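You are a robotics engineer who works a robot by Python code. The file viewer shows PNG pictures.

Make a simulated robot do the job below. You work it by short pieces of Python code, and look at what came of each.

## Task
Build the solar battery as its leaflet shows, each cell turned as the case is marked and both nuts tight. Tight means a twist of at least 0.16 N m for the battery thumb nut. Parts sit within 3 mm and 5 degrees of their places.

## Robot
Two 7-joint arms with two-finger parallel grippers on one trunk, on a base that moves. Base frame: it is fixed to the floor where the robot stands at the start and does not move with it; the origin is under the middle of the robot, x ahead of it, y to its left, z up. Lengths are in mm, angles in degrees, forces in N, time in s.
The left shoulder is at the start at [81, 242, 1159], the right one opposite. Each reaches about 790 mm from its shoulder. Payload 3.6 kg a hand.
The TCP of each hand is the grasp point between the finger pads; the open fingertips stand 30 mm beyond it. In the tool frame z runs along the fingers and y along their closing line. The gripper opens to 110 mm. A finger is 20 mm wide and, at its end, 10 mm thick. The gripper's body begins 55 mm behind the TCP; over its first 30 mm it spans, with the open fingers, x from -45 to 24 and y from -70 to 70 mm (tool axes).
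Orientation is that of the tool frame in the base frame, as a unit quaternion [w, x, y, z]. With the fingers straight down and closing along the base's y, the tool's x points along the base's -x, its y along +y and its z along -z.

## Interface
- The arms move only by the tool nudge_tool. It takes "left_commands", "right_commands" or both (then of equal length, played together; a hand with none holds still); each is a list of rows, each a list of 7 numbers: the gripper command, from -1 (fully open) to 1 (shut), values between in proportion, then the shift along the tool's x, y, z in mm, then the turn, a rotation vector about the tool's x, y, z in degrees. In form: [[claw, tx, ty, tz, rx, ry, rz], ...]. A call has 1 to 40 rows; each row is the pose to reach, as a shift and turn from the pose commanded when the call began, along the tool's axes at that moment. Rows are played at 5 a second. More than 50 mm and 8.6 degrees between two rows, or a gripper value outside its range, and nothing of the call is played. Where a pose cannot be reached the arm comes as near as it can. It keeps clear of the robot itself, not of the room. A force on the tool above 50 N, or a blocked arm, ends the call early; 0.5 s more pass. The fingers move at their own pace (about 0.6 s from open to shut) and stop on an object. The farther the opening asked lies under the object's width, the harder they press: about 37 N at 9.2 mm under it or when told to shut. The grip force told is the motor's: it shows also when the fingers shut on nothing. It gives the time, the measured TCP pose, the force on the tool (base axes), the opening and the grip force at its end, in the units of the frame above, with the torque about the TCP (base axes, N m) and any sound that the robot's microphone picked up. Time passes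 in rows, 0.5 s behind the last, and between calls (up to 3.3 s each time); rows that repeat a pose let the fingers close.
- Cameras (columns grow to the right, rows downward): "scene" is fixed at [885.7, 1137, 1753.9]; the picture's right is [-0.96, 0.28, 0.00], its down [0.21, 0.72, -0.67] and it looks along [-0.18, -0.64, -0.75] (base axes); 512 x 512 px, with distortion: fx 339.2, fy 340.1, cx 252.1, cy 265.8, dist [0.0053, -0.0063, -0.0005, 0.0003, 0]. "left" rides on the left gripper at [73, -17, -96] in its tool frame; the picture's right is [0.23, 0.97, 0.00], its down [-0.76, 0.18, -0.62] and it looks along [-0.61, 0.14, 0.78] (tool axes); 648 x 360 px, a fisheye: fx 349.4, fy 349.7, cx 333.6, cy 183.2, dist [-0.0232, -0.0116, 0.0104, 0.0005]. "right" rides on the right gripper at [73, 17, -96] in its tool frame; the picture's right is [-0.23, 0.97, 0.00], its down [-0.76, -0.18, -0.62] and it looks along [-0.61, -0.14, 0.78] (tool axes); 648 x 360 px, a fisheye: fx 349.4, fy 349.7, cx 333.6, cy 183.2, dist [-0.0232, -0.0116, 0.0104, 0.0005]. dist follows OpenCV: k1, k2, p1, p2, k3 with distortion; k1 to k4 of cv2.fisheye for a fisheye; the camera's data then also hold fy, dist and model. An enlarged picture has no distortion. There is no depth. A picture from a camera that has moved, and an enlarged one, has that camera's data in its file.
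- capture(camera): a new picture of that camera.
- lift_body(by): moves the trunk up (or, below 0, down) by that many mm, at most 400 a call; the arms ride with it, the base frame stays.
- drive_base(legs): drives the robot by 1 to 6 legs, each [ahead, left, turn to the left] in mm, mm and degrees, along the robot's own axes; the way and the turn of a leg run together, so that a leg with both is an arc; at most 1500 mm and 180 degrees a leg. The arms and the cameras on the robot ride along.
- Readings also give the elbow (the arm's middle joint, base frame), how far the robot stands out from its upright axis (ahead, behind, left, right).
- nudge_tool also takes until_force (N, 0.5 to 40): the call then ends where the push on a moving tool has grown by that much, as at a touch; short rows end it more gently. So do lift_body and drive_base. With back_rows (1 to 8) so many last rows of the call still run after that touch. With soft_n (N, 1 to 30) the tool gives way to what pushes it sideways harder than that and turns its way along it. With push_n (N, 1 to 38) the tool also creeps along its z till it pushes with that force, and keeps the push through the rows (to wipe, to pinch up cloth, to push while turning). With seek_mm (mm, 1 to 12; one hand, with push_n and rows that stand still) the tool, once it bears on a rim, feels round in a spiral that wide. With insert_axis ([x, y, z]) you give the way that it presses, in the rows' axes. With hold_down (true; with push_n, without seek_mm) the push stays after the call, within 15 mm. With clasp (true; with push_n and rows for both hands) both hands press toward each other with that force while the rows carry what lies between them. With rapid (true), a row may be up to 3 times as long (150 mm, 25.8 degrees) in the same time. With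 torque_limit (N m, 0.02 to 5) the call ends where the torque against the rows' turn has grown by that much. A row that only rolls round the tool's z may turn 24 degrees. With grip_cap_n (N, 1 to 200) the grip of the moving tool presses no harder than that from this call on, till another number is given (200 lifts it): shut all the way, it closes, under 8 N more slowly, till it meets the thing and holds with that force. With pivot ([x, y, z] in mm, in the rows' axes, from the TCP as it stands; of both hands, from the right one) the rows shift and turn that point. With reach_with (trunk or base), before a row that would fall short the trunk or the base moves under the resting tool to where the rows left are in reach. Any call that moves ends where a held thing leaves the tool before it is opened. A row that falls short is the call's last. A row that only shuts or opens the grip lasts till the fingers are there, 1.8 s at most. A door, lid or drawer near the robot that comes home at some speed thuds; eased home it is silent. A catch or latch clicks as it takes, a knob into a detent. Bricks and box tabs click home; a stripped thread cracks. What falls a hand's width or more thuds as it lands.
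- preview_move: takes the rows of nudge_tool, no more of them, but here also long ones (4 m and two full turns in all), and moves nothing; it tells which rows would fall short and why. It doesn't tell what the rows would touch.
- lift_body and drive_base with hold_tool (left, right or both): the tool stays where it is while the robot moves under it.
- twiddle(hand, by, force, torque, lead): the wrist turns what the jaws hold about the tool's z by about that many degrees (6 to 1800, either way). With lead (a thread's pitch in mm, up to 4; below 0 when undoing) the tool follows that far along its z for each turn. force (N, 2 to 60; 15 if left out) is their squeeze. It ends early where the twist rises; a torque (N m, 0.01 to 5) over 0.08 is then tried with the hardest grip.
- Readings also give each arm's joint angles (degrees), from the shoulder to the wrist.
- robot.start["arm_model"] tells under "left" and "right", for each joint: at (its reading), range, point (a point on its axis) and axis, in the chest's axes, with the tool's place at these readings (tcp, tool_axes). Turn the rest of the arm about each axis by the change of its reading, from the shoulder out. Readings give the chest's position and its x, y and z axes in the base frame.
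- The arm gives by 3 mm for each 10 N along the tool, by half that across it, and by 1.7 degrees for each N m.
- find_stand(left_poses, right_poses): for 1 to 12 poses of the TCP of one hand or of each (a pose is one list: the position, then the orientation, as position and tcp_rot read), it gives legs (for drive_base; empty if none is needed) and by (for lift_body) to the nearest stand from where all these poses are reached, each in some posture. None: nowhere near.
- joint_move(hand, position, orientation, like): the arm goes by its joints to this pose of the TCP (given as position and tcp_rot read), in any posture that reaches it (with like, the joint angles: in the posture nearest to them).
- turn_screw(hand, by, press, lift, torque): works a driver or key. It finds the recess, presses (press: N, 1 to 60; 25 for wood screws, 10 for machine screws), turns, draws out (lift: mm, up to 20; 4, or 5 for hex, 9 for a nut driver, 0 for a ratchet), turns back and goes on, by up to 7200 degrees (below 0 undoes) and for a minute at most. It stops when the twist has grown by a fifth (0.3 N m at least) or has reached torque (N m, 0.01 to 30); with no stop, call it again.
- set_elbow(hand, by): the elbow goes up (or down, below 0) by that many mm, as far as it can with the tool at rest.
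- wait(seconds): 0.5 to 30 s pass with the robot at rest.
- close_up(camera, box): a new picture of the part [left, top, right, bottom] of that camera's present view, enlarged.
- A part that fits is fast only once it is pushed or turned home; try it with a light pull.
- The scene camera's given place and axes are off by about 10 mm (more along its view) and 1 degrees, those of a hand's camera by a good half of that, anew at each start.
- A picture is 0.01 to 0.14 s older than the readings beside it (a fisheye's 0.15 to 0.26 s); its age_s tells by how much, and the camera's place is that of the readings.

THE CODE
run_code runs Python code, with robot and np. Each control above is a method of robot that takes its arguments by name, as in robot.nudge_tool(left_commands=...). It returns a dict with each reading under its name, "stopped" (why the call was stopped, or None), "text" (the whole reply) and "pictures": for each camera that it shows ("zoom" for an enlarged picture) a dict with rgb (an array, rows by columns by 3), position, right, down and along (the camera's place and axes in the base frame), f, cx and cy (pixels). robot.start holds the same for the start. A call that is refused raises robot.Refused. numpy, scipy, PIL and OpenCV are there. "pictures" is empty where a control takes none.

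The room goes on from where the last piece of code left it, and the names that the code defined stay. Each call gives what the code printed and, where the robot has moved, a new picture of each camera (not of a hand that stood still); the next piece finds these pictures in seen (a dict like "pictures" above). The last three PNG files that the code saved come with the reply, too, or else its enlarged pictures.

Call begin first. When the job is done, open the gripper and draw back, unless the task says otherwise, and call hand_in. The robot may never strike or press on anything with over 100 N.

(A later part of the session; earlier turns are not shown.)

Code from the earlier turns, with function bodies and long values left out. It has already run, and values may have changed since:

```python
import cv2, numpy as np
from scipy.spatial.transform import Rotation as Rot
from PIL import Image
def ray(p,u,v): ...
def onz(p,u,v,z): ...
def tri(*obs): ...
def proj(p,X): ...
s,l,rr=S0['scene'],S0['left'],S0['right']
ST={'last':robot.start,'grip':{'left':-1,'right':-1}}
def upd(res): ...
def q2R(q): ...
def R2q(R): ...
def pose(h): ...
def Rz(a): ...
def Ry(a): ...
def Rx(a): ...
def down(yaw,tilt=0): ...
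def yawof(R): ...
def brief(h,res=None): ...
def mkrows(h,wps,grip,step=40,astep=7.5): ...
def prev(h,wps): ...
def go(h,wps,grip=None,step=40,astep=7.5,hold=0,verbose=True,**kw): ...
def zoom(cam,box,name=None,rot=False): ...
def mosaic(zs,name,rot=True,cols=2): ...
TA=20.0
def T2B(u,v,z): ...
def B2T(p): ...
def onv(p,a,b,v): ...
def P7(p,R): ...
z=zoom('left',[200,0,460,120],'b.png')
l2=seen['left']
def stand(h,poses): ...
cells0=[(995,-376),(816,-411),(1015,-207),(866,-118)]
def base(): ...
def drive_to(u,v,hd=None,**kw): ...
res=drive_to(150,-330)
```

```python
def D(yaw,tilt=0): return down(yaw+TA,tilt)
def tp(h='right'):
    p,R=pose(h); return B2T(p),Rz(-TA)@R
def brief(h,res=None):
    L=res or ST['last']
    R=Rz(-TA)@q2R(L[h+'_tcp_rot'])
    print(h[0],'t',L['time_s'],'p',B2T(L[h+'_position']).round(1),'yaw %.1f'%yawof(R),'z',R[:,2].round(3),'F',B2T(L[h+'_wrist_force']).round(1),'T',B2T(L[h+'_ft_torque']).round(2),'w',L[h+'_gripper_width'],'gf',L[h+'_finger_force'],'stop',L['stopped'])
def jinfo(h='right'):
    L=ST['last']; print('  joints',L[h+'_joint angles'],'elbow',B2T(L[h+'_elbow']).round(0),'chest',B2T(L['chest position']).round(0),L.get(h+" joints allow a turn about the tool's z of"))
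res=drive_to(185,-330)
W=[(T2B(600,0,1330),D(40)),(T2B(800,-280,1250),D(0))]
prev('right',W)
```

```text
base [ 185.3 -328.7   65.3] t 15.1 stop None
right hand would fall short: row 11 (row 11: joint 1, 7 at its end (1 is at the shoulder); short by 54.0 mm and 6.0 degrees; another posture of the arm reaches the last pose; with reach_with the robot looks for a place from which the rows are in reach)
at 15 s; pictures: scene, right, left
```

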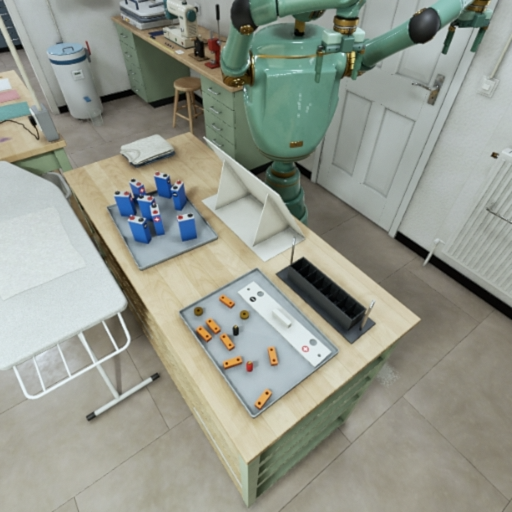

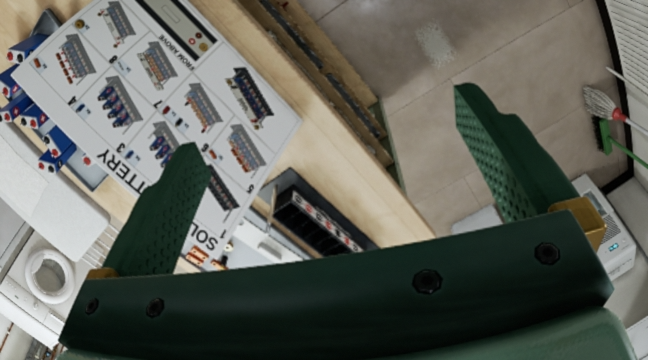

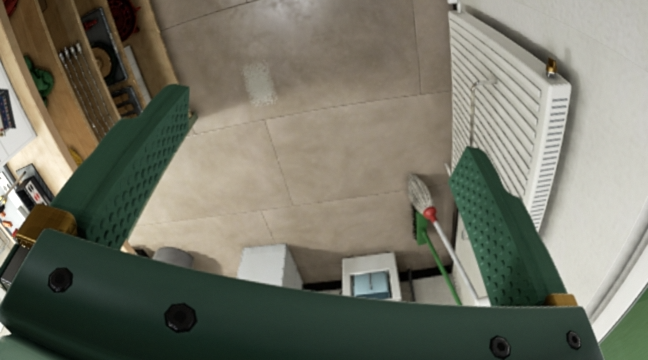

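```python
from scipy.optimize import least_squares
AM=robot.start['arm_model']
def chest(L=None):
    L=L or ST['last']; return np.array(L['chest position']),np.array(L['chest axes']).T
def fk(h,q,ch=None):
    m=AM[h]; R=np.eye(3); t=np.zeros(3); pts=[]
    for i in range(7):
        a=np.array(m['axis'][i]);a/=np.linalg.norm(a);p=np.array(m['point'][i])
        pts.append(R@p+t)
        Ri=Rot.from_rotvec(a*np.radians(q[i]-m['at'][i])).as_matrix()
        t=R@(p-Ri@p)+t; R=R@Ri
    P=R@np.array(m['tcp'])+t; Rt=R@np.array(m['tool_axes']).T
    c,C=ch or chest()
    return C@P+c,C@Rt,np.array([C@p+c for p in pts])
P,Rt,pts=fk('right',ST['last']['right_joint angles'])
print(P,pose('right')[0]);print(Rt,pose('right')[1]);print(pts,ST['last']['right_elbow'])
def ik(h,p,R,q0,ch=None,w=0.02):
    rg=np.array(AM[h]['range'])
    def f(q):
        P,Rt,_=fk(h,q,ch)
        return np.r_[P-p,3*Rot.from_matrix(Rt.T@R).as_rotvec(degrees=True),w*(q-q0)]
    q0=np.array(q0,float)
    s=least_squares(f,np.clip(q0,rg[:,0]+1,rg[:,1]-1),bounds=(rg[:,0],rg[:,1]),max_nfev=60)
    return s.x,np.linalg.norm(s.fun[:6])
rng=np.random.default_rng(0)
rg=np.array(AM['right']['range'])
for tgt in [(900,-300,960),(800,-280,1250)]:
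    print(tgt); out=[]
    for k in range(40):
        q,e=ik('right',T2B(*tgt),D(0),rng.uniform(rg[:,0],rg[:,1]),w=0.002)
        if e<2: out.append((q,B2T(fk('right',q)[2][3])))
    for q,el in sorted(out,key=lambda x:-x[1][2]): print(q.round(0),el.round(0))
```

```text
[ 298.24  133.   1369.78] [ 298.6  134.4 1370.3]
[[-0.08 -1.    0.  ]
 [-1.    0.08 -0.01]
 [ 0.01 -0.   -1.  ]] [[-0.08 -1.    0.  ]
 [-1.    0.08 -0.01]
 [ 0.01 -0.   -1.  ]]
[[ 463.4  -213.55 1278.35]
 [ 531.28 -219.02 1278.35]
 [ 545.1  -153.83 1344.1 ]
 [ 548.95    4.88 1496.91]
 [ 476.04   58.64 1530.57]
 [ 297.75  134.15 1559.75]
 [ 297.85  133.84 1504.74]] [550.7, 8.3, 1493.2]
(900, -300, 960)
[ -51.  133.  -30.   79. -164.  -39.   17.] [ 716. -324. 1372.]
[127.  44. 147.  79.   5.  40. 170.] [ 713. -308. 1371.]
[ -54.  136.  -33.   79. -154.  -40.   10.] [ 713. -307. 1371.]
[ -44.  124.  -23.   79.  -32.   41. -166.] [ 724. -370. 1369.]
[ 121.   38.  141.   79. -134.  -44.   -1.] [ 704. -273. 1361.]
[ 120.   38.  141.   79. -132.  -45.   -2.] [ 704. -272. 1361.]
[118.  36. 138.  79.  30.  47. 151.] [ 700. -260. 1355.]
[114.  32. 134.  79.  39.  52. 144.] [ 693. -239. 1343.]
[-31. 105. -10.  79. 133. -58.  63.] [ 727. -451. 1326.]
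[102.  24. 123.  79. -88. -67. -12.] [ 674. -199. 1300.]
[-20.  91.  -1.  79. 118. -77.  75.] [ 720. -492. 1270.]
[  21.   90.  -42.   79. -107.   77. -149.] [ 719. -493. 1267.]
[  40.   90.  -60.   79. -107.   77. -149.] [ 719. -493. 1267.]
[  43.   90.  -63.   79. -107.   77. -149.] [ 719. -493. 1267.]
[  49.   90.  -70.   79. -107.   77. -149.] [ 719. -493. 1267.]
[ 60.  90. -80.  79. 117. -77.  75.] [ 719. -493. 1267.]
[ 61.  90. -82.  79. 117. -77.  75.] [ 719. -493. 1267.]
[-66.  90.  45.  79. 117. -77.  75.] [ 719. -493. 1267.]
[ 117.   90. -137.   79.  117.  -78.   75.] [ 719. -493. 1266.]
[ 42.  21.  62.  79.  94. 148. 113.] [ 625. -280. 1063.]
[  40.   22.   60.   79.   40. -150.   58.] [ 625. -290. 1059.]
[  23.   34.   43.   79.   78. -156.   85.] [ 640. -379. 1051.]
(800, -280, 1250)
[ 144.   -1.  107.  102. -114.  -84.    5.] [ 529. -207. 1512.]
[ 19. 133. -25. 102. 158. -93.  85.] [ 629. -509. 1483.]
[  20.  132.  -25.  102.  -79.   94. -150.] [ 631. -512. 1478.]
[  22.  129.  -24.  102.  -83.   98. -149.] [ 638. -519. 1466.]
[ 129.   -4.   93.  102.  -94. -100.    1.] [ 539. -157. 1457.]
[  24.  125.  -22.  102.  -89.  103. -149.] [ 648. -526. 1449.]
[127.  -4.  90. 102.  25. 103. 117.] [ 541. -151. 1448.]
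[  25.  124.  -22.  102.  -91.  104. -149.] [ 650. -528. 1445.]
[  26.  123.  -21.  102.  -93.  106. -149.] [ 653. -529. 1439.]
[  34.  112.  -18.  102.  154. -122.  112.] [ 677. -537. 1388.]
[  34.  112.  -18.  102. -110.  122. -152.] [ 677. -537. 1387.]
[109.  -1.  73. 102.  25. 130.  93.] [ 569. -123. 1364.]
[  39.  107.  -18.  102. -120.  131. -156.] [ 688. -535. 1362.]
[ 107.   -1.   71.  102.  -57. -134.    9.] [ 573. -122. 1355.]
[106.  -0.  71. 102.  23. 135.  89.] [ 574. -122. 1352.]
[  42.  105.  -19.  102.  157. -135.  123.] [ 692. -533. 1351.]
[  46.  102.  -20.  102. -130.  140. -161.] [ 696. -531. 1339.]
[  47.  102.  -21.  102.  159. -141.  128.] [ 697. -530. 1337.]
[ 103.    1.   67.  102.  -48. -142.   14.] [ 581. -122. 1335.]
[102.   1.  67. 102.  20. 144.  81.] [ 583. -122. 1331.]
[ 102.    1.   66.  102.  -46. -144.   15.] [ 583. -123. 1331.]
[  57.   98.  -27.  102.  164. -151.  138.] [ 704. -524. 1317.]
[ 99.   3.  64. 102.  16. 152.  73.] [ 590. -124. 1316.]
[  96.    4.   61.  102.  -24. -164.   31.] [ 597. -127. 1301.]
[ 96.   4.  61. 102.   7. 164.  62.] [ 597. -127. 1301.]
[ 96.   4.  61. 102.   7. 164.  62.] [ 597. -127. 1301.]
at 15 s; pictures: none, as the robot has not moved
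```

```python
def jpath(h,q1,n=9):
    q0=np.array(ST['last'][h+'_joint angles'])
    for s_ in np.linspace(0,1,n):
        P,Rt,pts=fk(h,q0+(q1-q0)*s_); print(B2T(P).round(0),'elbow',B2T(pts[3]).round(0),'wrist',B2T(pts[5]).round(0))
tg=T2B(800,-330,1300)
q,e=ik('right',tg,D(20),[40,115,-30,90,-100,115,-140]); print(q,e)
jpath('right',q)
```

```text
[  34.74  132.07  -27.66  103.46  -90.    107.   -172.  ] 18.61463782961534
[ 326.   23. 1370.] elbow [ 518. -183. 1497.] wrist [ 326.   24. 1560.]
[ 401.   30. 1357.] elbow [ 608. -190. 1438.] wrist [ 459.   37. 1538.]
[ 490.   24. 1327.] elbow [ 678. -228. 1369.] wrist [ 591.   21. 1488.]
[ 582.   -6. 1283.] elbow [ 722. -295. 1309.] wrist [ 705.  -31. 1426.]
[ 666.  -64. 1239.] elbow [ 738. -379. 1275.] wrist [ 788. -113. 1376.]
[ 731. -142. 1212.] elbow [ 728. -465. 1277.] wrist [ 835. -208. 1356.]
[ 774. -226. 1212.] elbow [ 699. -534. 1316.] wrist [ 846. -291. 1375.]
[ 795. -293. 1243.] elbow [ 658. -568. 1384.] wrist [ 826. -336. 1426.]
[ 795. -325. 1295.] elbow [ 610. -559. 1464.] wrist [ 783. -327. 1484.]
at 15 s; pictures: none, as the robot has not moved
```

```python
tg=T2B(800,-330,1400)
q,e=ik('right',tg,D(-10),[40,125,-30,90,-100,125,-140]); print(q,e)
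jpath('right',q)
res=upd(robot.joint_move(hand='right',position=[float(x) for x in tg],orientation=R2q(D(-10)),like=[float(x) for x in q])); brief('right'); jinfo()
```

```text
[  23.64  137.21  -15.06   82.    -94.63  131.56 -169.62] 0.011658951560740701
[ 326.   23. 1370.] elbow [ 518. -183. 1497.] wrist [ 326.   24. 1560.]
[ 411.   31. 1364.] elbow [ 612. -190. 1432.] wrist [ 477.   42. 1541.]
[ 516.   22. 1333.] elbow [ 684. -231. 1357.] wrist [ 631.   23. 1485.]
[ 625.  -19. 1286.] elbow [ 726. -304. 1296.] wrist [ 763.  -43. 1414.]
[ 718.  -96. 1244.] elbow [ 737. -395. 1267.] wrist [ 855. -149. 1364.]
[ 784. -194. 1230.] elbow [ 723. -482. 1282.] wrist [ 900. -267. 1361.]
[ 818. -285. 1259.] elbow [ 691. -542. 1337.] wrist [ 900. -357. 1414.]
[ 822. -338. 1324.] elbow [ 649. -557. 1417.] wrist [ 864. -383. 1503.]
[ 800. -330. 1400.] elbow [ 602. -521. 1499.] wrist [ 800. -330. 1590.]
Traceback (most recent call last):
  File "code14", line 5, in <module>
    res=upd(robot.joint_move(hand='right',position=[float(x) for x in tg],orientation=R2q(D(-10)),like=[float(x) for x in q])); brief('right'); jinfo()
            ~~~~~~~~~~~~~~~~^^^^^^^^^^^^^^^^^^^^^^^^^^^^^^^^^^^^^^^^^^^^^^^^^^^^^^^^^^^^^^^^^^^^^^^^^^^^^^^^^^^^^^^^^^^^^^^^^
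Refused: it found no way there; nothing moved
at 15 s; pictures: scene
```

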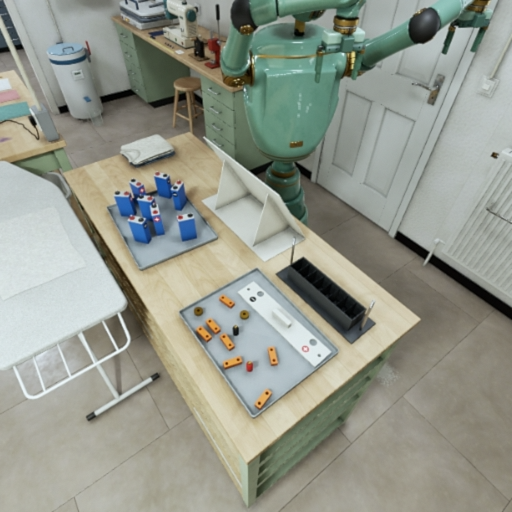

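```python
res=go('right',[(T2B(520,60,1340),D(20))]); jinfo()
res=upd(robot.set_elbow(hand='right',by=-120)); brief('right'); jinfo()
W=[(T2B(750,-100,1300),D(-10)),(T2B(800,-280,1270),D(-20))]
prev('right',W)
```

```text
r t 17.0 p [ 522.5   59.  1340.2] yaw 20.0 z [ 0.  0. -1.] F [0.4 0.1 0. ] T [ 0.01 -0.    0.01] w 110.1 gf 0.2 stop None
  joints [135.3, 21.7, -110.2, 71.9, -95.8, 122.5, -130.7] elbow [ 605. -217. 1466.] chest [ 199. -304. 1279.] [320.0, -40.0]
r t 18.4 p [ 522.2   59.5 1338.7] yaw 20.0 z [ 0.  0. -1.] F [0.3 0.6 0.3] T [ 0.02 -0.02  0.  ] w 110.1 gf 0.0 stop None
  joints [115.8, 22.5, -75.2, 71.7, -147.7, 160.2, -150.4] elbow [ 623. -173. 1391.] chest [ 198. -304. 1277.] None
right hand would fall short: row 9 (row 9: joint 1, 6 at its end (1 is at the shoulder); short by 42.0 mm and 2.0 degrees; another posture of the arm reaches the last pose; with reach_with the robot looks for a place from which the rows are in reach)
at 18 s; pictures: scene, right
```

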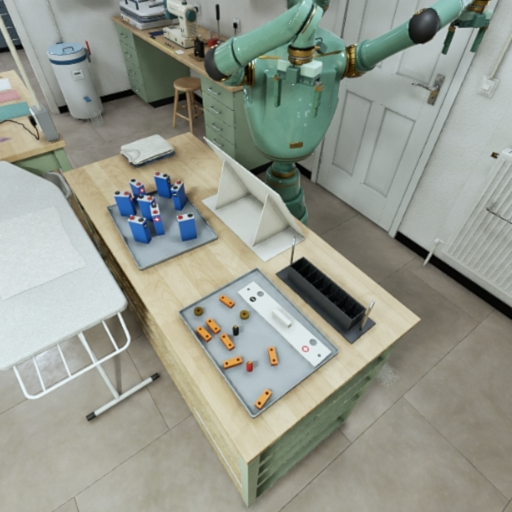

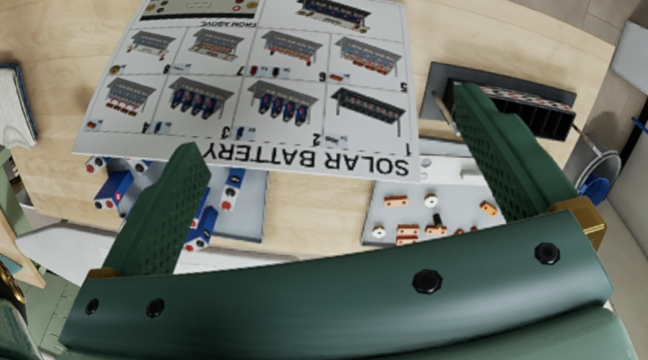

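```python
res=upd(robot.lift_body(by=220,hold_tool='right')); brief('right'); jinfo()
tg=T2B(800,-330,1330)
q,e=ik('right',tg,D(-10),[40,115,-30,90,-100,90,-140]); print(q,e)
jpath('right',q)
W=[(T2B(750,-100,1300),D(-10)),(T2B(800,-330,1300),D(-20))]
prev('right',W)
```

```text
r t 22.3 p [ 522.2   59.1 1338.3] yaw 20.0 z [ 0.  0. -1.] F [-0.5  0.1  0.6] T [-0.02 -0.    0.02] w 110.1 gf 0.0 stop None
  joints [75.6, 24.9, -62.1, 85.2, -160.9, 141.3, -135.3] elbow [ 633. -195. 1438.] chest [ 187. -327. 1500.] None
[  34.62  114.1   -48.94  109.81  -99.84   86.11 -128.48] 0.006999656779923126
[ 522.   59. 1338.] elbow [ 633. -193. 1438.] wrist [ 523.   58. 1528.]
[ 585.   22. 1306.] elbow [ 670. -245. 1423.] wrist [ 597.   25. 1496.]
[ 640.  -25. 1280.] elbow [ 698. -303. 1416.] wrist [ 661.  -20. 1469.]
[ 687.  -78. 1263.] elbow [ 715. -363. 1421.] wrist [ 713.  -75. 1451.]
[ 725. -135. 1256.] elbow [ 722. -422. 1437.] wrist [ 753. -134. 1444.]
[ 755. -192. 1260.] elbow [ 720. -475. 1465.] wrist [ 781. -193. 1449.]
[ 778. -246. 1275.] elbow [ 709. -520. 1503.] wrist [ 798. -248. 1464.]
[ 792. -292. 1299.] elbow [ 690. -553. 1549.] wrist [ 804. -294. 1488.]
[ 800. -330. 1330.] elbow [ 664. -573. 1599.] wrist [ 800. -330. 1520.]
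every row is in reach
at 22 s; pictures: scene, left
```

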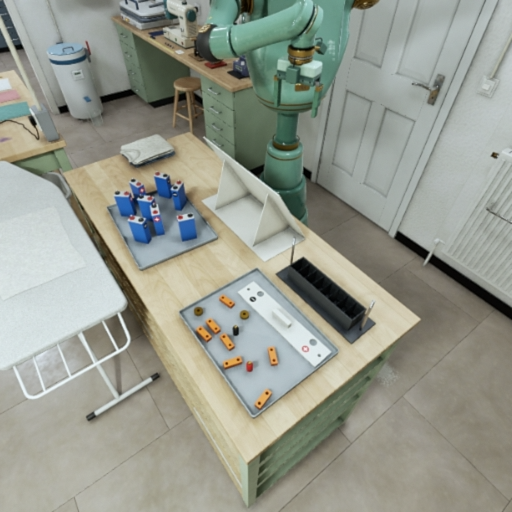

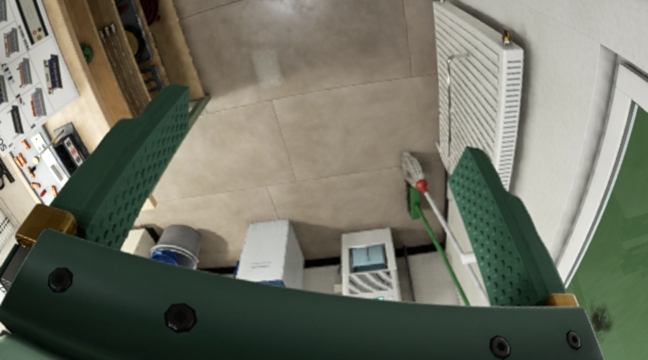

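```python
res=go('right',W); jinfo()
```

```text
r t 25.5 p [ 800.  -332.3 1300.8] yaw -20.0 z [-0.  0. -1.] F [0.6 1.  0.2] T [ 0.01  0.03 -0.01] w 110.1 gf 0.1 stop None
  joints [57.5, 107.8, -67.6, 110.0, -111.9, 93.2, -118.9] elbow [ 673. -584. 1548.] chest [ 188. -327. 1501.] [300.0, -50.0]
at 25 s; pictures: scene, right
```

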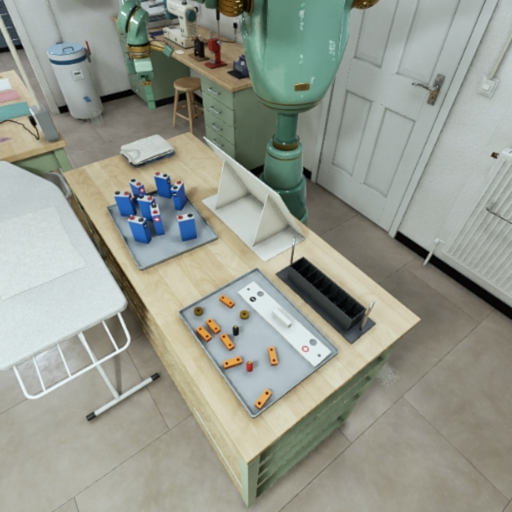

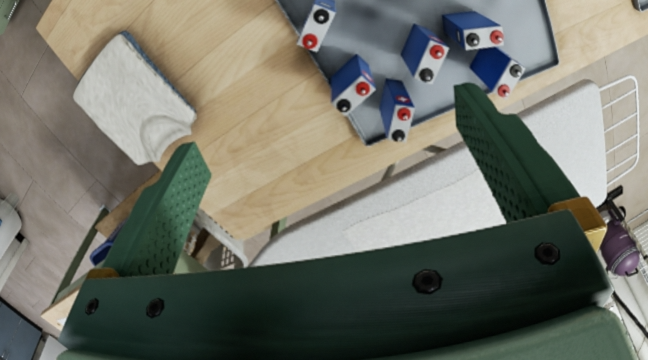

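```python
res=upd(robot.lift_body(by=-200,hold_tool='right')); brief('right'); jinfo()
def ypath(h,wps,n_ang=7.5,step=40):
    # wps: (u,v,z,yaw,tilt); yaw unwrapped relative to ST['yaw']
    p,R=tp(h); y0=yawof(R); y0+=360*round((ST['yaw']-y0)/360)
    zz=Rz(-y0)@R[:,2]; t0=np.degrees(np.arctan2(zz[0],-zz[2]))
    a=np.r_[p,y0,t0]; out=[]
    for w in wps:
        w=np.array(list(w)+[0]*(5-len(w)),float)
        n=max(1,int(np.ceil(max(np.linalg.norm(w[:3]-a[:3])/step,np.hypot(w[3]-a[3],w[4]-a[4])/n_ang))))
        for i in range(1,n+1):
            x=a+(w-a)*i/n; out.append((T2B(*x[:3]),D(x[3],x[4])))
        a=w
    return out
def mv(*wps,grip=None,step=40,ang=7.5,hold=0,verbose=True,check=True,h='right',**kw):
    W=ypath(h,wps,ang,step)
    if grip is None: grip=ST['grip'][h]
    while W:
        part,W=W[:36],W[36:]
        rows=mkrows(h,part,grip,49,8.5)
        if not W: rows+=[rows[-1]]*hold
        if check:
            pr=robot.preview_move(**{h+'_commands':rows})
            if 'every row is in reach' not in pr['text']: raise RuntimeError(pr['text'])
        ST['grip'][h]=grip
        res=upd(robot.nudge_tool(**{h+'_commands':rows},**kw))
        y=yawof(tp(h)[1]); 
        if res['stopped']: 
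            ST['yaw']=y+360*round((ST['yaw']-y)/360); break
        if W: ST['yaw']+=-sum(np.degrees(Rot.from_matrix(Rot.from_rotvec(a[4:],degrees=True).as_matrix().T@Rot.from_rotvec(b[4:],degrees=True).as_matrix()).as_rotvec()[2]) for a,b in zip([[0]*7]+rows[:-1],rows))
        else: ST['yaw']=wps[-1][3]
    if verbose: brief(h,res)
    return res
ST['yaw']=-20
VIEWS=[]
def snap(cam='right',store=VIEWS):
    robot.wait(seconds=0.5)
    r=robot.capture(camera=cam); p=r['pictures'][cam]
    if store is not None: store.append(p)
    return p
C=np.array([900,-280.])
def viewpose(C,yaw,z,tilt,off):
    d=np.array([np.cos(np.radians(yaw-13)),np.sin(np.radians(yaw-13))])
    return (*(C-off*d),z,yaw,tilt)
for yaw,z,tilt,off in [(10,1230,-10,80),(-40,1230,-15,50),(-90,1230,-15,50)]:
    mv(viewpose(C,yaw,z,tilt,off)); jinfo(); snap()
mosaic(VIEWS,'a.png',rot=False)
```

```text
r t 28.9 p [ 801.  -331.8 1302.9] yaw -20.0 z [-0.  0. -1.] F [-0.8 -0.   0.7] T [ 0.01 -0.    0.03] w 110.1 gf 0.1 stop None
  joints [45.2, 116.8, -26.3, 101.3, -113.0, 129.3, -142.4] elbow [ 654. -572. 1418.] chest [ 196. -309. 1302.] None
r t 30.4 p [ 820.6 -274.9 1227.8] yaw 10.2 z [-0.17 -0.04 -0.98] F [-0.4 -0.7 -0.8] T [-0.04  0.01 -0.02] w 110.1 gf 0.0 stop None
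  joints [20.2, 105.3, -10.9, 91.2, -112.3, 127.5, -170.6] elbow [ 703. -512. 1381.] chest [ 195. -308. 1299.] [360.0, 0.0]
r t 32.8 p [ 869.2 -241.2 1232.2] yaw -40.3 z [-0.19  0.17 -0.97] F [ 0.9  0.1 -0.1] T [ 0.07 -0.02  0.03] w 110.1 gf 0.0 stop None
  joints [-2.8, 101.1, 14.1, 75.9, -107.5, 121.0, -124.8] elbow [ 713. -485. 1363.] chest [ 197. -308. 1301.] [300.0, -40.0]
r t 35.2 p [ 912.1 -231.1 1228.9] yaw -90.0 z [-0.    0.26 -0.97] F [ 0.4 -0.4  0.7] T [-0.01  0.01  0.  ] w 110.1 gf 0.0 stop None
  joints [-8.3, 97.5, 23.0, 74.8, -112.4, 110.3, -71.7] elbow [ 718. -484. 1346.] chest [ 197. -310. 1304.] [240.0, -100.0]
at 36 s; pictures: scene, right, left, a.png
```

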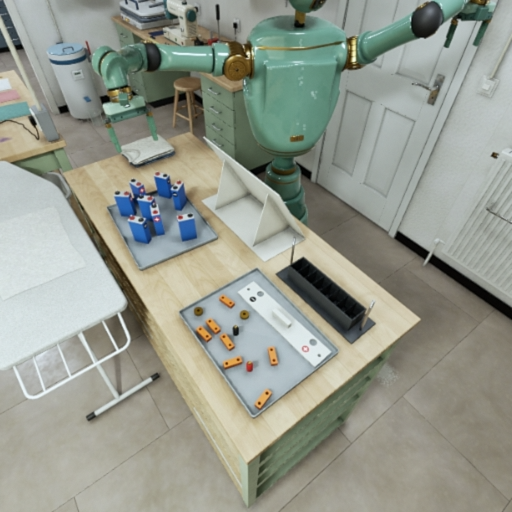

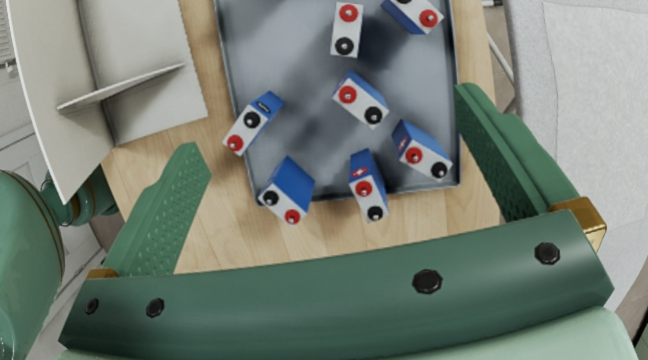

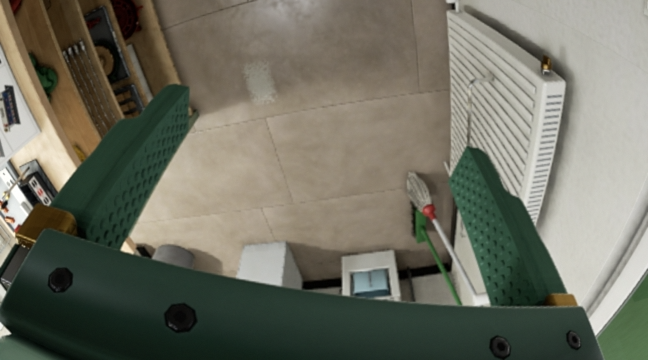

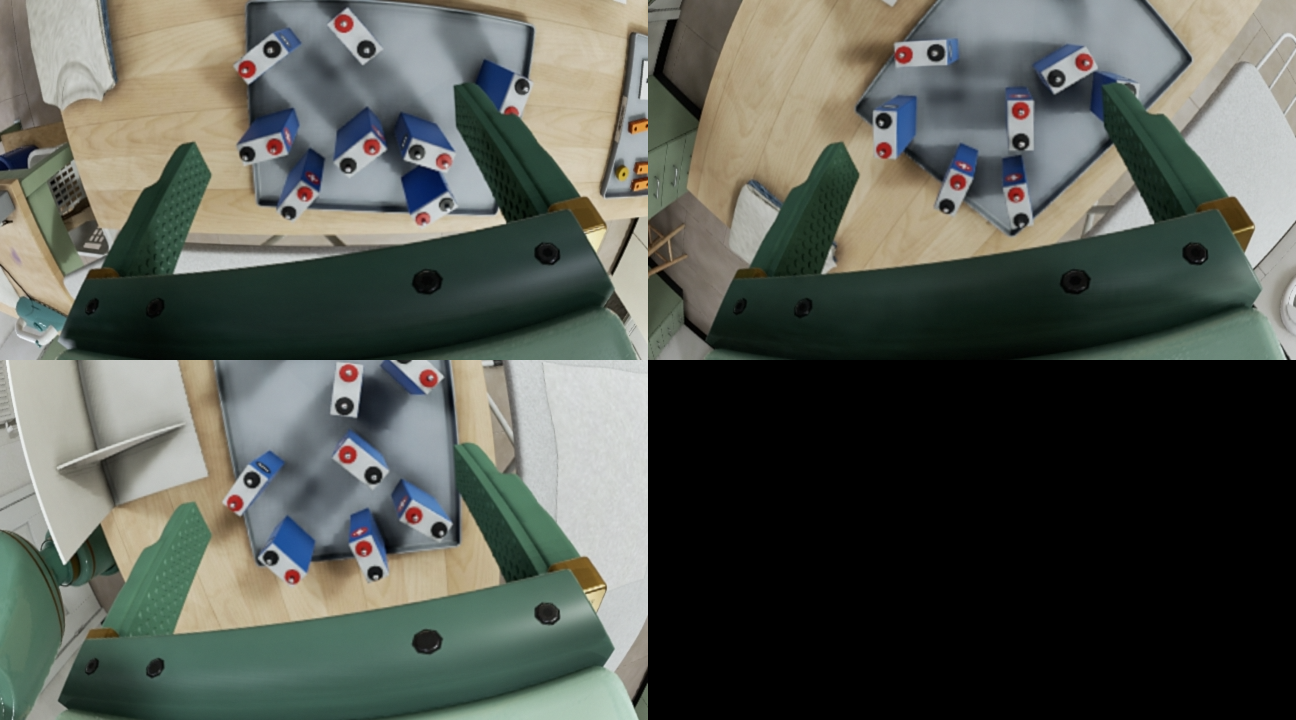

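```python
for w in [viewpose(C,-135,1230,-20,30),viewpose(C,-180,1230,-20,20),viewpose(C,-225,1200,-20,20),viewpose(C,-270,1150,-20,0),viewpose(C,-270,1130,0,90),
          viewpose(C,-180,1100,-10,30),viewpose(C,-90,1100,0,60),viewpose(C,-90,1120,-30,-50),viewpose(C,-30,1120,-20,-10)]:
    try:
        mv(w); jinfo(); snap()
    except RuntimeError as e: print(e)
mosaic(VIEWS[3:],'a.png',rot=False,cols=3)
```

```text
r t 37.5 p [ 924.5 -263.8 1230.6] yaw -134.9 z [ 0.24  0.25 -0.94] F [-0.5  0.3  0.3] T [-0.   -0.03  0.01] w 110.1 gf 0.0 stop None
  joints [1.1, 79.7, 35.3, 87.7, -152.2, 127.1, -35.8] elbow [ 715. -499. 1263.] chest [ 197. -310. 1304.] [210.0, -140.0]
r t 39.7 p [ 920.4 -283.7 1228.7] yaw 179.8 z [ 0.34 -0.   -0.94] F [0.3 0.1 0.5] T [0.02 0.02 0.  ] w 110.1 gf 0.1 stop None
  joints [-11.7, 83.6, 40.6, 93.2, -163.9, 134.1, 8.1] elbow [ 716. -509. 1285.] chest [ 197. -311. 1308.] [160.0, -180.0]
r t 42.0 p [ 909.8 -297.6 1199.5] yaw 135.1 z [ 0.24 -0.24 -0.94] F [0.3 0.3 0.2] T [-0.02  0.03 -0.02] w 110.1 gf 0.0 stop None
  joints [-19.6, 90.6, 35.6, 89.7, -163.0, 139.4, 51.3] elbow [ 720. -492. 1317.] chest [ 197. -311. 1308.] [120.0, -220.0]
r t 44.3 p [ 901.1 -278.9 1150.8] yaw 90.2 z [-0.   -0.35 -0.94] F [ 0.5 -0.3 -0.3] T [ 0.04  0.01 -0.01] w 110.1 gf 0.1 stop None
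  joints [-42.2, 102.8, 38.3, 75.6, -135.0, 127.5, 102.9] elbow [ 728. -446. 1350.] chest [ 197. -311. 1308.] [70.0, -280.0]
r t 46.0 p [ 878.  -367.8 1128.9] yaw 89.7 z [ 0.01  0.   -1.  ] F [-0.5 -0.4 -0.1] T [ 0.03 -0.01  0.01] w 110.1 gf 0.0 stop None
  joints [-40.2, 69.8, 63.1, 93.3, -156.4, 137.5, 88.0] elbow [ 678. -563. 1239.] chest [ 195. -308. 1309.] [90.0, -270.0]
r t 49.7 p [ 929.8 -287.4 1100.7] yaw -179.7 z [ 0.17  0.   -0.98] F [ 0.4 -0.6  0.8] T [-0.01 -0.01  0.02] w 110.1 gf 0.1 stop None
  joints [-44.5, 86.0, 47.3, 84.0, -132.0, 100.5, 25.6] elbow [ 711. -511. 1293.] chest [ 195. -311. 1311.] [160.0, -190.0]
r t 53.3 p [ 913.8 -220.4 1100.8] yaw -90.0 z [-0. -0. -1.] F [-0.3 -0.4  0.7] T [-0.03 -0.02 -0.01] w 110.1 gf 0.1 stop None
  joints [-47.2, 103.7, 35.9, 72.2, -104.4, 93.3, -62.2] elbow [ 730. -439. 1342.] chest [ 195. -310. 1306.] [230.0, -110.0]
r t 55.3 p [ 888.3 -329.3 1119.2] yaw -90.2 z [ 0.01  0.5  -0.86] F [ 0.1  0.2 -0.6] T [ 0.    0.04 -0.02] w 110.1 gf 0.0 stop None
  joints [-36.3, 61.1, 63.3, 90.4, -124.4, 107.3, -81.9] elbow [ 654. -577. 1202.] chest [ 197. -309. 1311.] [270.0, -90.0]
r t 58.1 p [ 908.2 -287.4 1120.3] yaw -29.9 z [-0.3   0.17 -0.94] F [ 0.4 -0.1  0.6] T [-0.02 -0.    0.01] w 110.1 gf 0.0 stop None
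  joints [-45.7, 94.2, 42.9, 61.1, -103.2, 114.1, -148.7] elbow [ 726. -478. 1316.] chest [ 197. -311. 1308.] [320.0, -20.0]
at 59 s; pictures: scene, right, a.png
```

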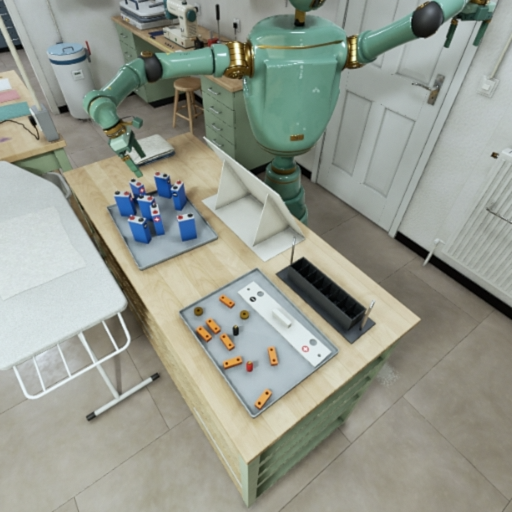

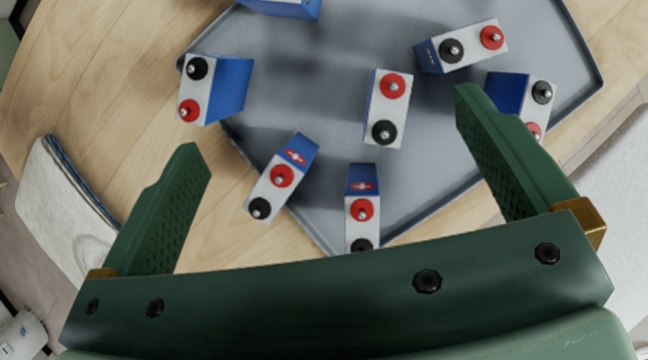

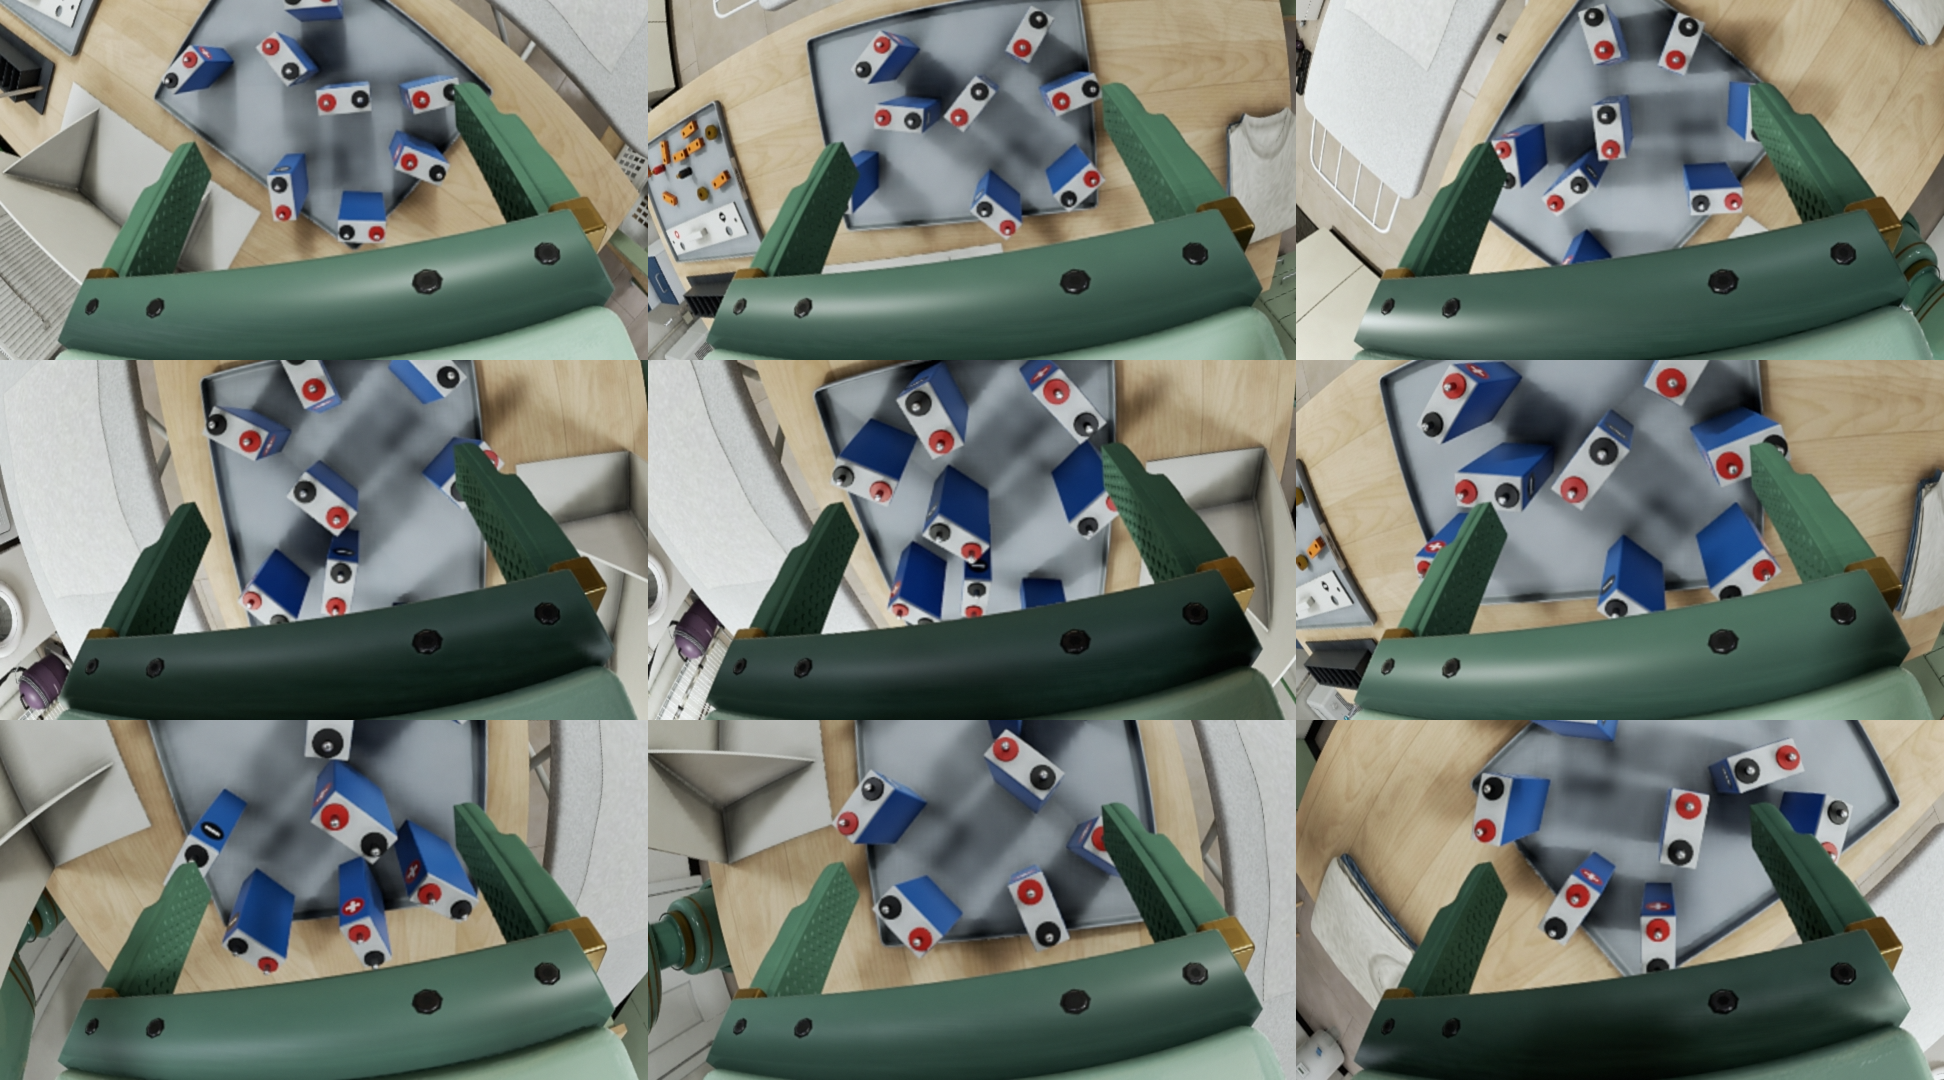

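```python
def blobs(mask,amin,amax):
    n,lab,st,ce=cv2.connectedComponentsWithStats(mask.astype(np.uint8),connectivity=8); out=[]
    H,W=mask.shape
    for i in range(1,n):
        x,y,w,h,a=st[i]
        if a<amin or a>amax or x<=1 or y<=1 or x+w>=W-1 or y+h>=H-1: continue
        cs,_=cv2.findContours((lab[y-1:y+h+1,x-1:x+w+1]==i).astype(np.uint8),cv2.RETR_EXTERNAL,cv2.CHAIN_APPROX_NONE)
        c=max(cs,key=len)+np.array([x-1,y-1]); hull=cv2.convexHull(c)
        if len(hull)<6: continue
        M=cv2.moments(hull); e=cv2.fitEllipse(hull)
        ea=np.pi*e[1][0]*e[1][1]/4
        out.append(dict(c=np.array([M['m10']/M['m00'],M['m01']/M['m00']]),ax=np.array(e[1]),fill=a/M['m00'],ell=M['m00']/ea,area=M['m00'],hull=hull[:,0],cont=c[:,0]))
    return out
def reds(p,S=4):
    a=cv2.resize(p['rgb'],None,fx=S,fy=S,interpolation=cv2.INTER_CUBIC).astype(float)
    m=(a[...,0]-np.maximum(a[...,1],a[...,2])>55)&(a[...,1]<0.62*a[...,0])&(np.abs(a[...,1]-a[...,2])<30)
    o=blobs(m,80*S*S,1500*S*S)
    for b in o: b['c']=(b['c']+0.5)/S-0.5; b['ax']/=S
    return [b for b in o if b['ell']>0.97 and b['fill']>0.75]
obs=[]
for i,p in enumerate(VIEWS):
    for b in reds(p):
        X=B2T(onz(p,*b['c'],962)); obs.append((i,b['c'],X,b['ax']))
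X=np.array([o[2] for o in obs])
from scipy.cluster.hierarchy import fclusterdata
lab=fclusterdata(X[:,:2],18,criterion='distance')
groups=[]
for k in set(lab):
    g=[obs[j] for j in np.where(lab==k)[0]]
    if len(g)>=3:
        Xk,rs=tri(*[(VIEWS[o[0]],*o[1]) for o in g]); print(len(g),B2T(Xk),rs.round(1)); groups.append(g)
```

```text
6 [ 777.65 -269.68  983.54] [6.2 3.9 3.  3.7 6.4 3.3]
3 [1009.8 -178.6  988.1] [4.3 2.2 2. ]
6 [ 931.5  -159.89  978.79] [5.4 3.3 2.  5.1 6.1 3.8]
11 [ 912.31 -244.22  984.04] [6.9 5.3 3.3 3.  5.6 6.  6.1 5.3 3.7 3.6 4.6]
5 [ 819.04 -372.77  984.24] [5.8 6.2 5.1 4.4 3.5]
7 [ 971.26 -321.92  984.53] [4.5 2.5 3.9 4.3 5.2 3.1 6.5]
11 [ 909.06 -352.15  981.8 ] [6.5 5.7 4.  3.3 5.4 5.3 5.5 4.9 4.  4.  5. ]
at 59 s; pictures: none, as the robot has not moved
```

```python
def blacks(p,S=4):
    a=cv2.resize(p['rgb'],None,fx=S,fy=S,interpolation=cv2.INTER_CUBIC).astype(float)
    m=(a.max(2)<115)&(a.max(2)-a.min(2)<22)
    m=cv2.morphologyEx(m.astype(np.uint8),cv2.MORPH_OPEN,np.ones((5,5),np.uint8))
    o=blobs(m,80*S*S,1500*S*S)
    for b in o: b['c']=(b['c']+0.5)/S-0.5; b['ax']/=S
    return [b for b in o if b['ell']>0.97 and b['fill']>0.75 and b['c'][1]<245]
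def corr(p,x):
    Rm=np.array([p['right'],p['down'],p['along']],float).T
    U,_,Vt=np.linalg.svd(Rm); Rm=U@Vt
    q=dict(p); q['position']=np.array(p['position'])+Rm@x[:3]
    R2=Rm@Rot.from_rotvec(x[3:6],degrees=True).as_matrix()
    q['right'],q['down'],q['along']=R2.T
    return q
tracks=[]
for det in (reds,blacks):
    obs=[(i,b['c'],B2T(onz(p,*b['c'],983))) for i,p in enumerate(VIEWS) for b in det(p)]
    X=np.array([o[2] for o in obs]); lab=fclusterdata(X[:,:2],10,criterion='distance')
    for k in set(lab):
        g=[obs[j] for j in np.where(lab==k)[0]]
        if len(g)>=3: tracks.append([(o[0],o[1]) for o in g])
nd=len(tracks); print(nd,[len(t) for t in tracks])
def BA(views,tracks,x0=np.zeros(6),pose_sig=(0.3,0.05),pix=0.3):
    X0=np.array([tri(*[(corr(views[i],x0),*c) for i,c in t])[0] for t in tracks])
    nv=len(views); byv=[[(k,c) for k,t in enumerate(tracks) for j,c in t if j==i] for i in range(nv)]
    def f(z):
        x=z[:6]; dv=z[6:6+6*nv].reshape(nv,6); X=z[6+6*nv:].reshape(-1,3); r=[]
        for i in range(nv):
            if byv[i]: r.append(((proj(corr(views[i],x+dv[i]),X[[k for k,c in byv[i]]])-np.array([c for k,c in byv[i]]))/pix).ravel())
        r.append((dv/np.r_[[pose_sig[0]]*3,[pose_sig[1]]*3]).ravel()); r.append(x/np.array([6,6,6,.7,.7,.7]))
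        return np.concatenate(r)
    s=least_squares(f,np.r_[x0,np.zeros(6*nv),X0.ravel()],loss='soft_l1',f_scale=1.5,x_scale='jac')
    cov=np.linalg.inv(s.jac.T@s.jac)
    n=2*sum(len(b) for b in byv)
    print('x',s.x[:6],'sd',np.sqrt(np.diag(cov))[:6],'rms px',np.sqrt(np.mean(s.fun[:n]**2))*pix)
    return s.x[:6],s.x[6:6+6*nv].reshape(nv,6),s.x[6+6*nv:].reshape(-1,3)
xc,dv,XX=BA(VIEWS,tracks)
print(dv)
for X,t in zip(XX,tracks): print(B2T(X),len(t))
```

```text
12 [6, 11, 6, 3, 5, 11, 7, 8, 7, 9, 7, 6]
x [ 3.99  1.2  -0.17 -0.19  0.15 -0.14] sd [0.55 0.71 1.57 0.1  0.13 0.34] rms px 0.12958843170989118
[[ 0.34  0.17  0.28 -0.04  0.06  0.03]
 [ 0.19  0.11 -0.16 -0.02  0.03  0.  ]
 [-0.24 -0.18  0.47  0.03 -0.03  0.  ]
 [-0.62  0.17 -0.16 -0.02 -0.14 -0.  ]
 [ 0.31  0.04 -0.18  0.    0.04  0.01]
 [ 0.04 -0.03  0.08  0.01  0.01 -0.01]
 [-0.01 -0.16 -0.42  0.03 -0.    0.01]
 [-0.19  0.23  0.03 -0.03 -0.02 -0.01]
 [ 0.49 -0.48  0.43  0.03  0.07 -0.01]
 [ 0.03 -0.3  -0.06  0.03  0.    0.  ]
 [-0.26  0.02  0.18 -0.   -0.03 -0.02]
 [-0.11  0.28 -0.41 -0.02 -0.04  0.  ]]
[ 780.23 -270.78  986.34] 6
[ 912.98 -245.41  987.14] 11
[ 931.53 -163.33  986.27] 6
[1008.96 -181.93  986.87] 3
[ 820.56 -372.35  986.56] 5
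[ 909.43 -351.88  986.74] 11
[ 970.15 -323.29  987.01] 7
[ 801.94 -343.64  986.39] 8
[ 807.1  -249.7   986.05] 7
[ 934.65 -272.    986.78] 9
[ 920.09 -195.88  986.5 ] 7
[ 916.89 -385.49  985.92] 6
at 59 s; pictures: none, as the robot has not moved
```

```python
CAL={'right':xc.copy(),'left':np.zeros(6),'scene':np.zeros(6)}
def cc(p,cam='right'): return corr(p,CAL[cam])
def ortho(p,u0,u1,v0,v1,z,res=4):
    # image: up=+u, left=+v
    us=np.arange(u1,u0,-1/res); vs=np.arange(v1,v0,-1/res)
    U,V=np.meshgrid(us,vs,indexing='ij')
    P=np.stack([U.ravel(),V.ravel(),np.full(U.size,z)],1)@Rz(TA).T
    uv=proj(p,P).astype(np.float32)
    return cv2.remap(p['rgb'],uv[:,0].reshape(U.shape),uv[:,1].reshape(U.shape),cv2.INTER_CUBIC)
def grid(im,u0,u1,v0,v1,res,stp=10,col=(0,255,255)):
    im=im.copy()
    for u in np.arange(np.ceil(u0/stp)*stp,u1,stp):
        y=int(round((u1-u)*res)); cv2.line(im,(0,y),(8,y),col,1); cv2.putText(im,'%d'%u,(10,y+4),0,0.35,col,1)
    for v in np.arange(np.ceil(v0/stp)*stp,v1,stp):
        x=int(round((v1-v)*res)); cv2.line(im,(x,0),(x,8),col,1); cv2.putText(im,'%d'%v,(x-12,20),0,0.35,col,1)
    return im
for nm,det in (('red',reds),('black',blacks)):
    X=np.array([B2T(onz(cc(p),*b['c'],986.5)) for p in VIEWS for b in det(p)])
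    lab=fclusterdata(X[:,:2],4,criterion='distance')
    for k in set(lab): print(nm,(lab==k).sum(),np.median(X[lab==k],0)[:2],X[lab==k].std(0)[:2])
box=(750,1050,-420,-30)
Image.fromarray(grid(ortho(cc(VIEWS[0]),*box,984,3),*box,3,20)).save('a.png')
mv((912,-255,1100,-30,-30)); p=snap()
print(proj(cc(p),T2B(924,-259,986)))
uv=proj(cc(p),T2B(924,-259,986))[0]
z=zoom('right',[uv[0]-70,uv[1]-70,uv[0]+70,uv[1]+70],'b.png')
box2=(874,974,-309,-209)
Image.fromarray(grid(ortho(cc(z),*box2,983.5,8),*box2,8,10)).save('c.png')
```

```text
red 6 [ 780.15 -271.03] [0.7  0.47]
red 11 [ 913.02 -245.19] [0.46 0.73]
red 3 [1009.05 -181.44] [0.45 0.63]
red 6 [ 931.69 -163.35] [0.44 0.67]
red 5 [ 820.72 -372.42] [0.33 0.74]
red 11 [ 909.49 -351.85] [0.5  0.62]
red 7 [ 970.23 -323.01] [0.47 0.64]
black 8 [ 802.17 -343.6 ] [0.56 0.64]
black 7 [ 807.42 -249.84] [0.65 0.51]
black 1 [ 827.74 -234.63] [0. 0.]
black 2 [ 988.7  -153.51] [0.08 0.57]
black 9 [ 934.65 -271.92] [0.45 0.65]
black 7 [ 919.99 -195.79] [0.33 0.65]
black 6 [ 916.82 -385.7 ] [0.64 0.56]
black 2 [ 996.61 -345.74] [0.56 0.9 ]
black 1 [840.16 -77.25] [0. 0.]
r t 59.5 p [ 910.7 -253.9 1100.9] yaw -29.7 z [-0.43  0.24 -0.87] F [0.1 0.3 0.4] T [-0.01 -0.01 -0.04] w 110.1 gf 0.1 stop None
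[[354.4 167.6]]
at 60 s; pictures: scene, right, a.png, b.png, c.png
```

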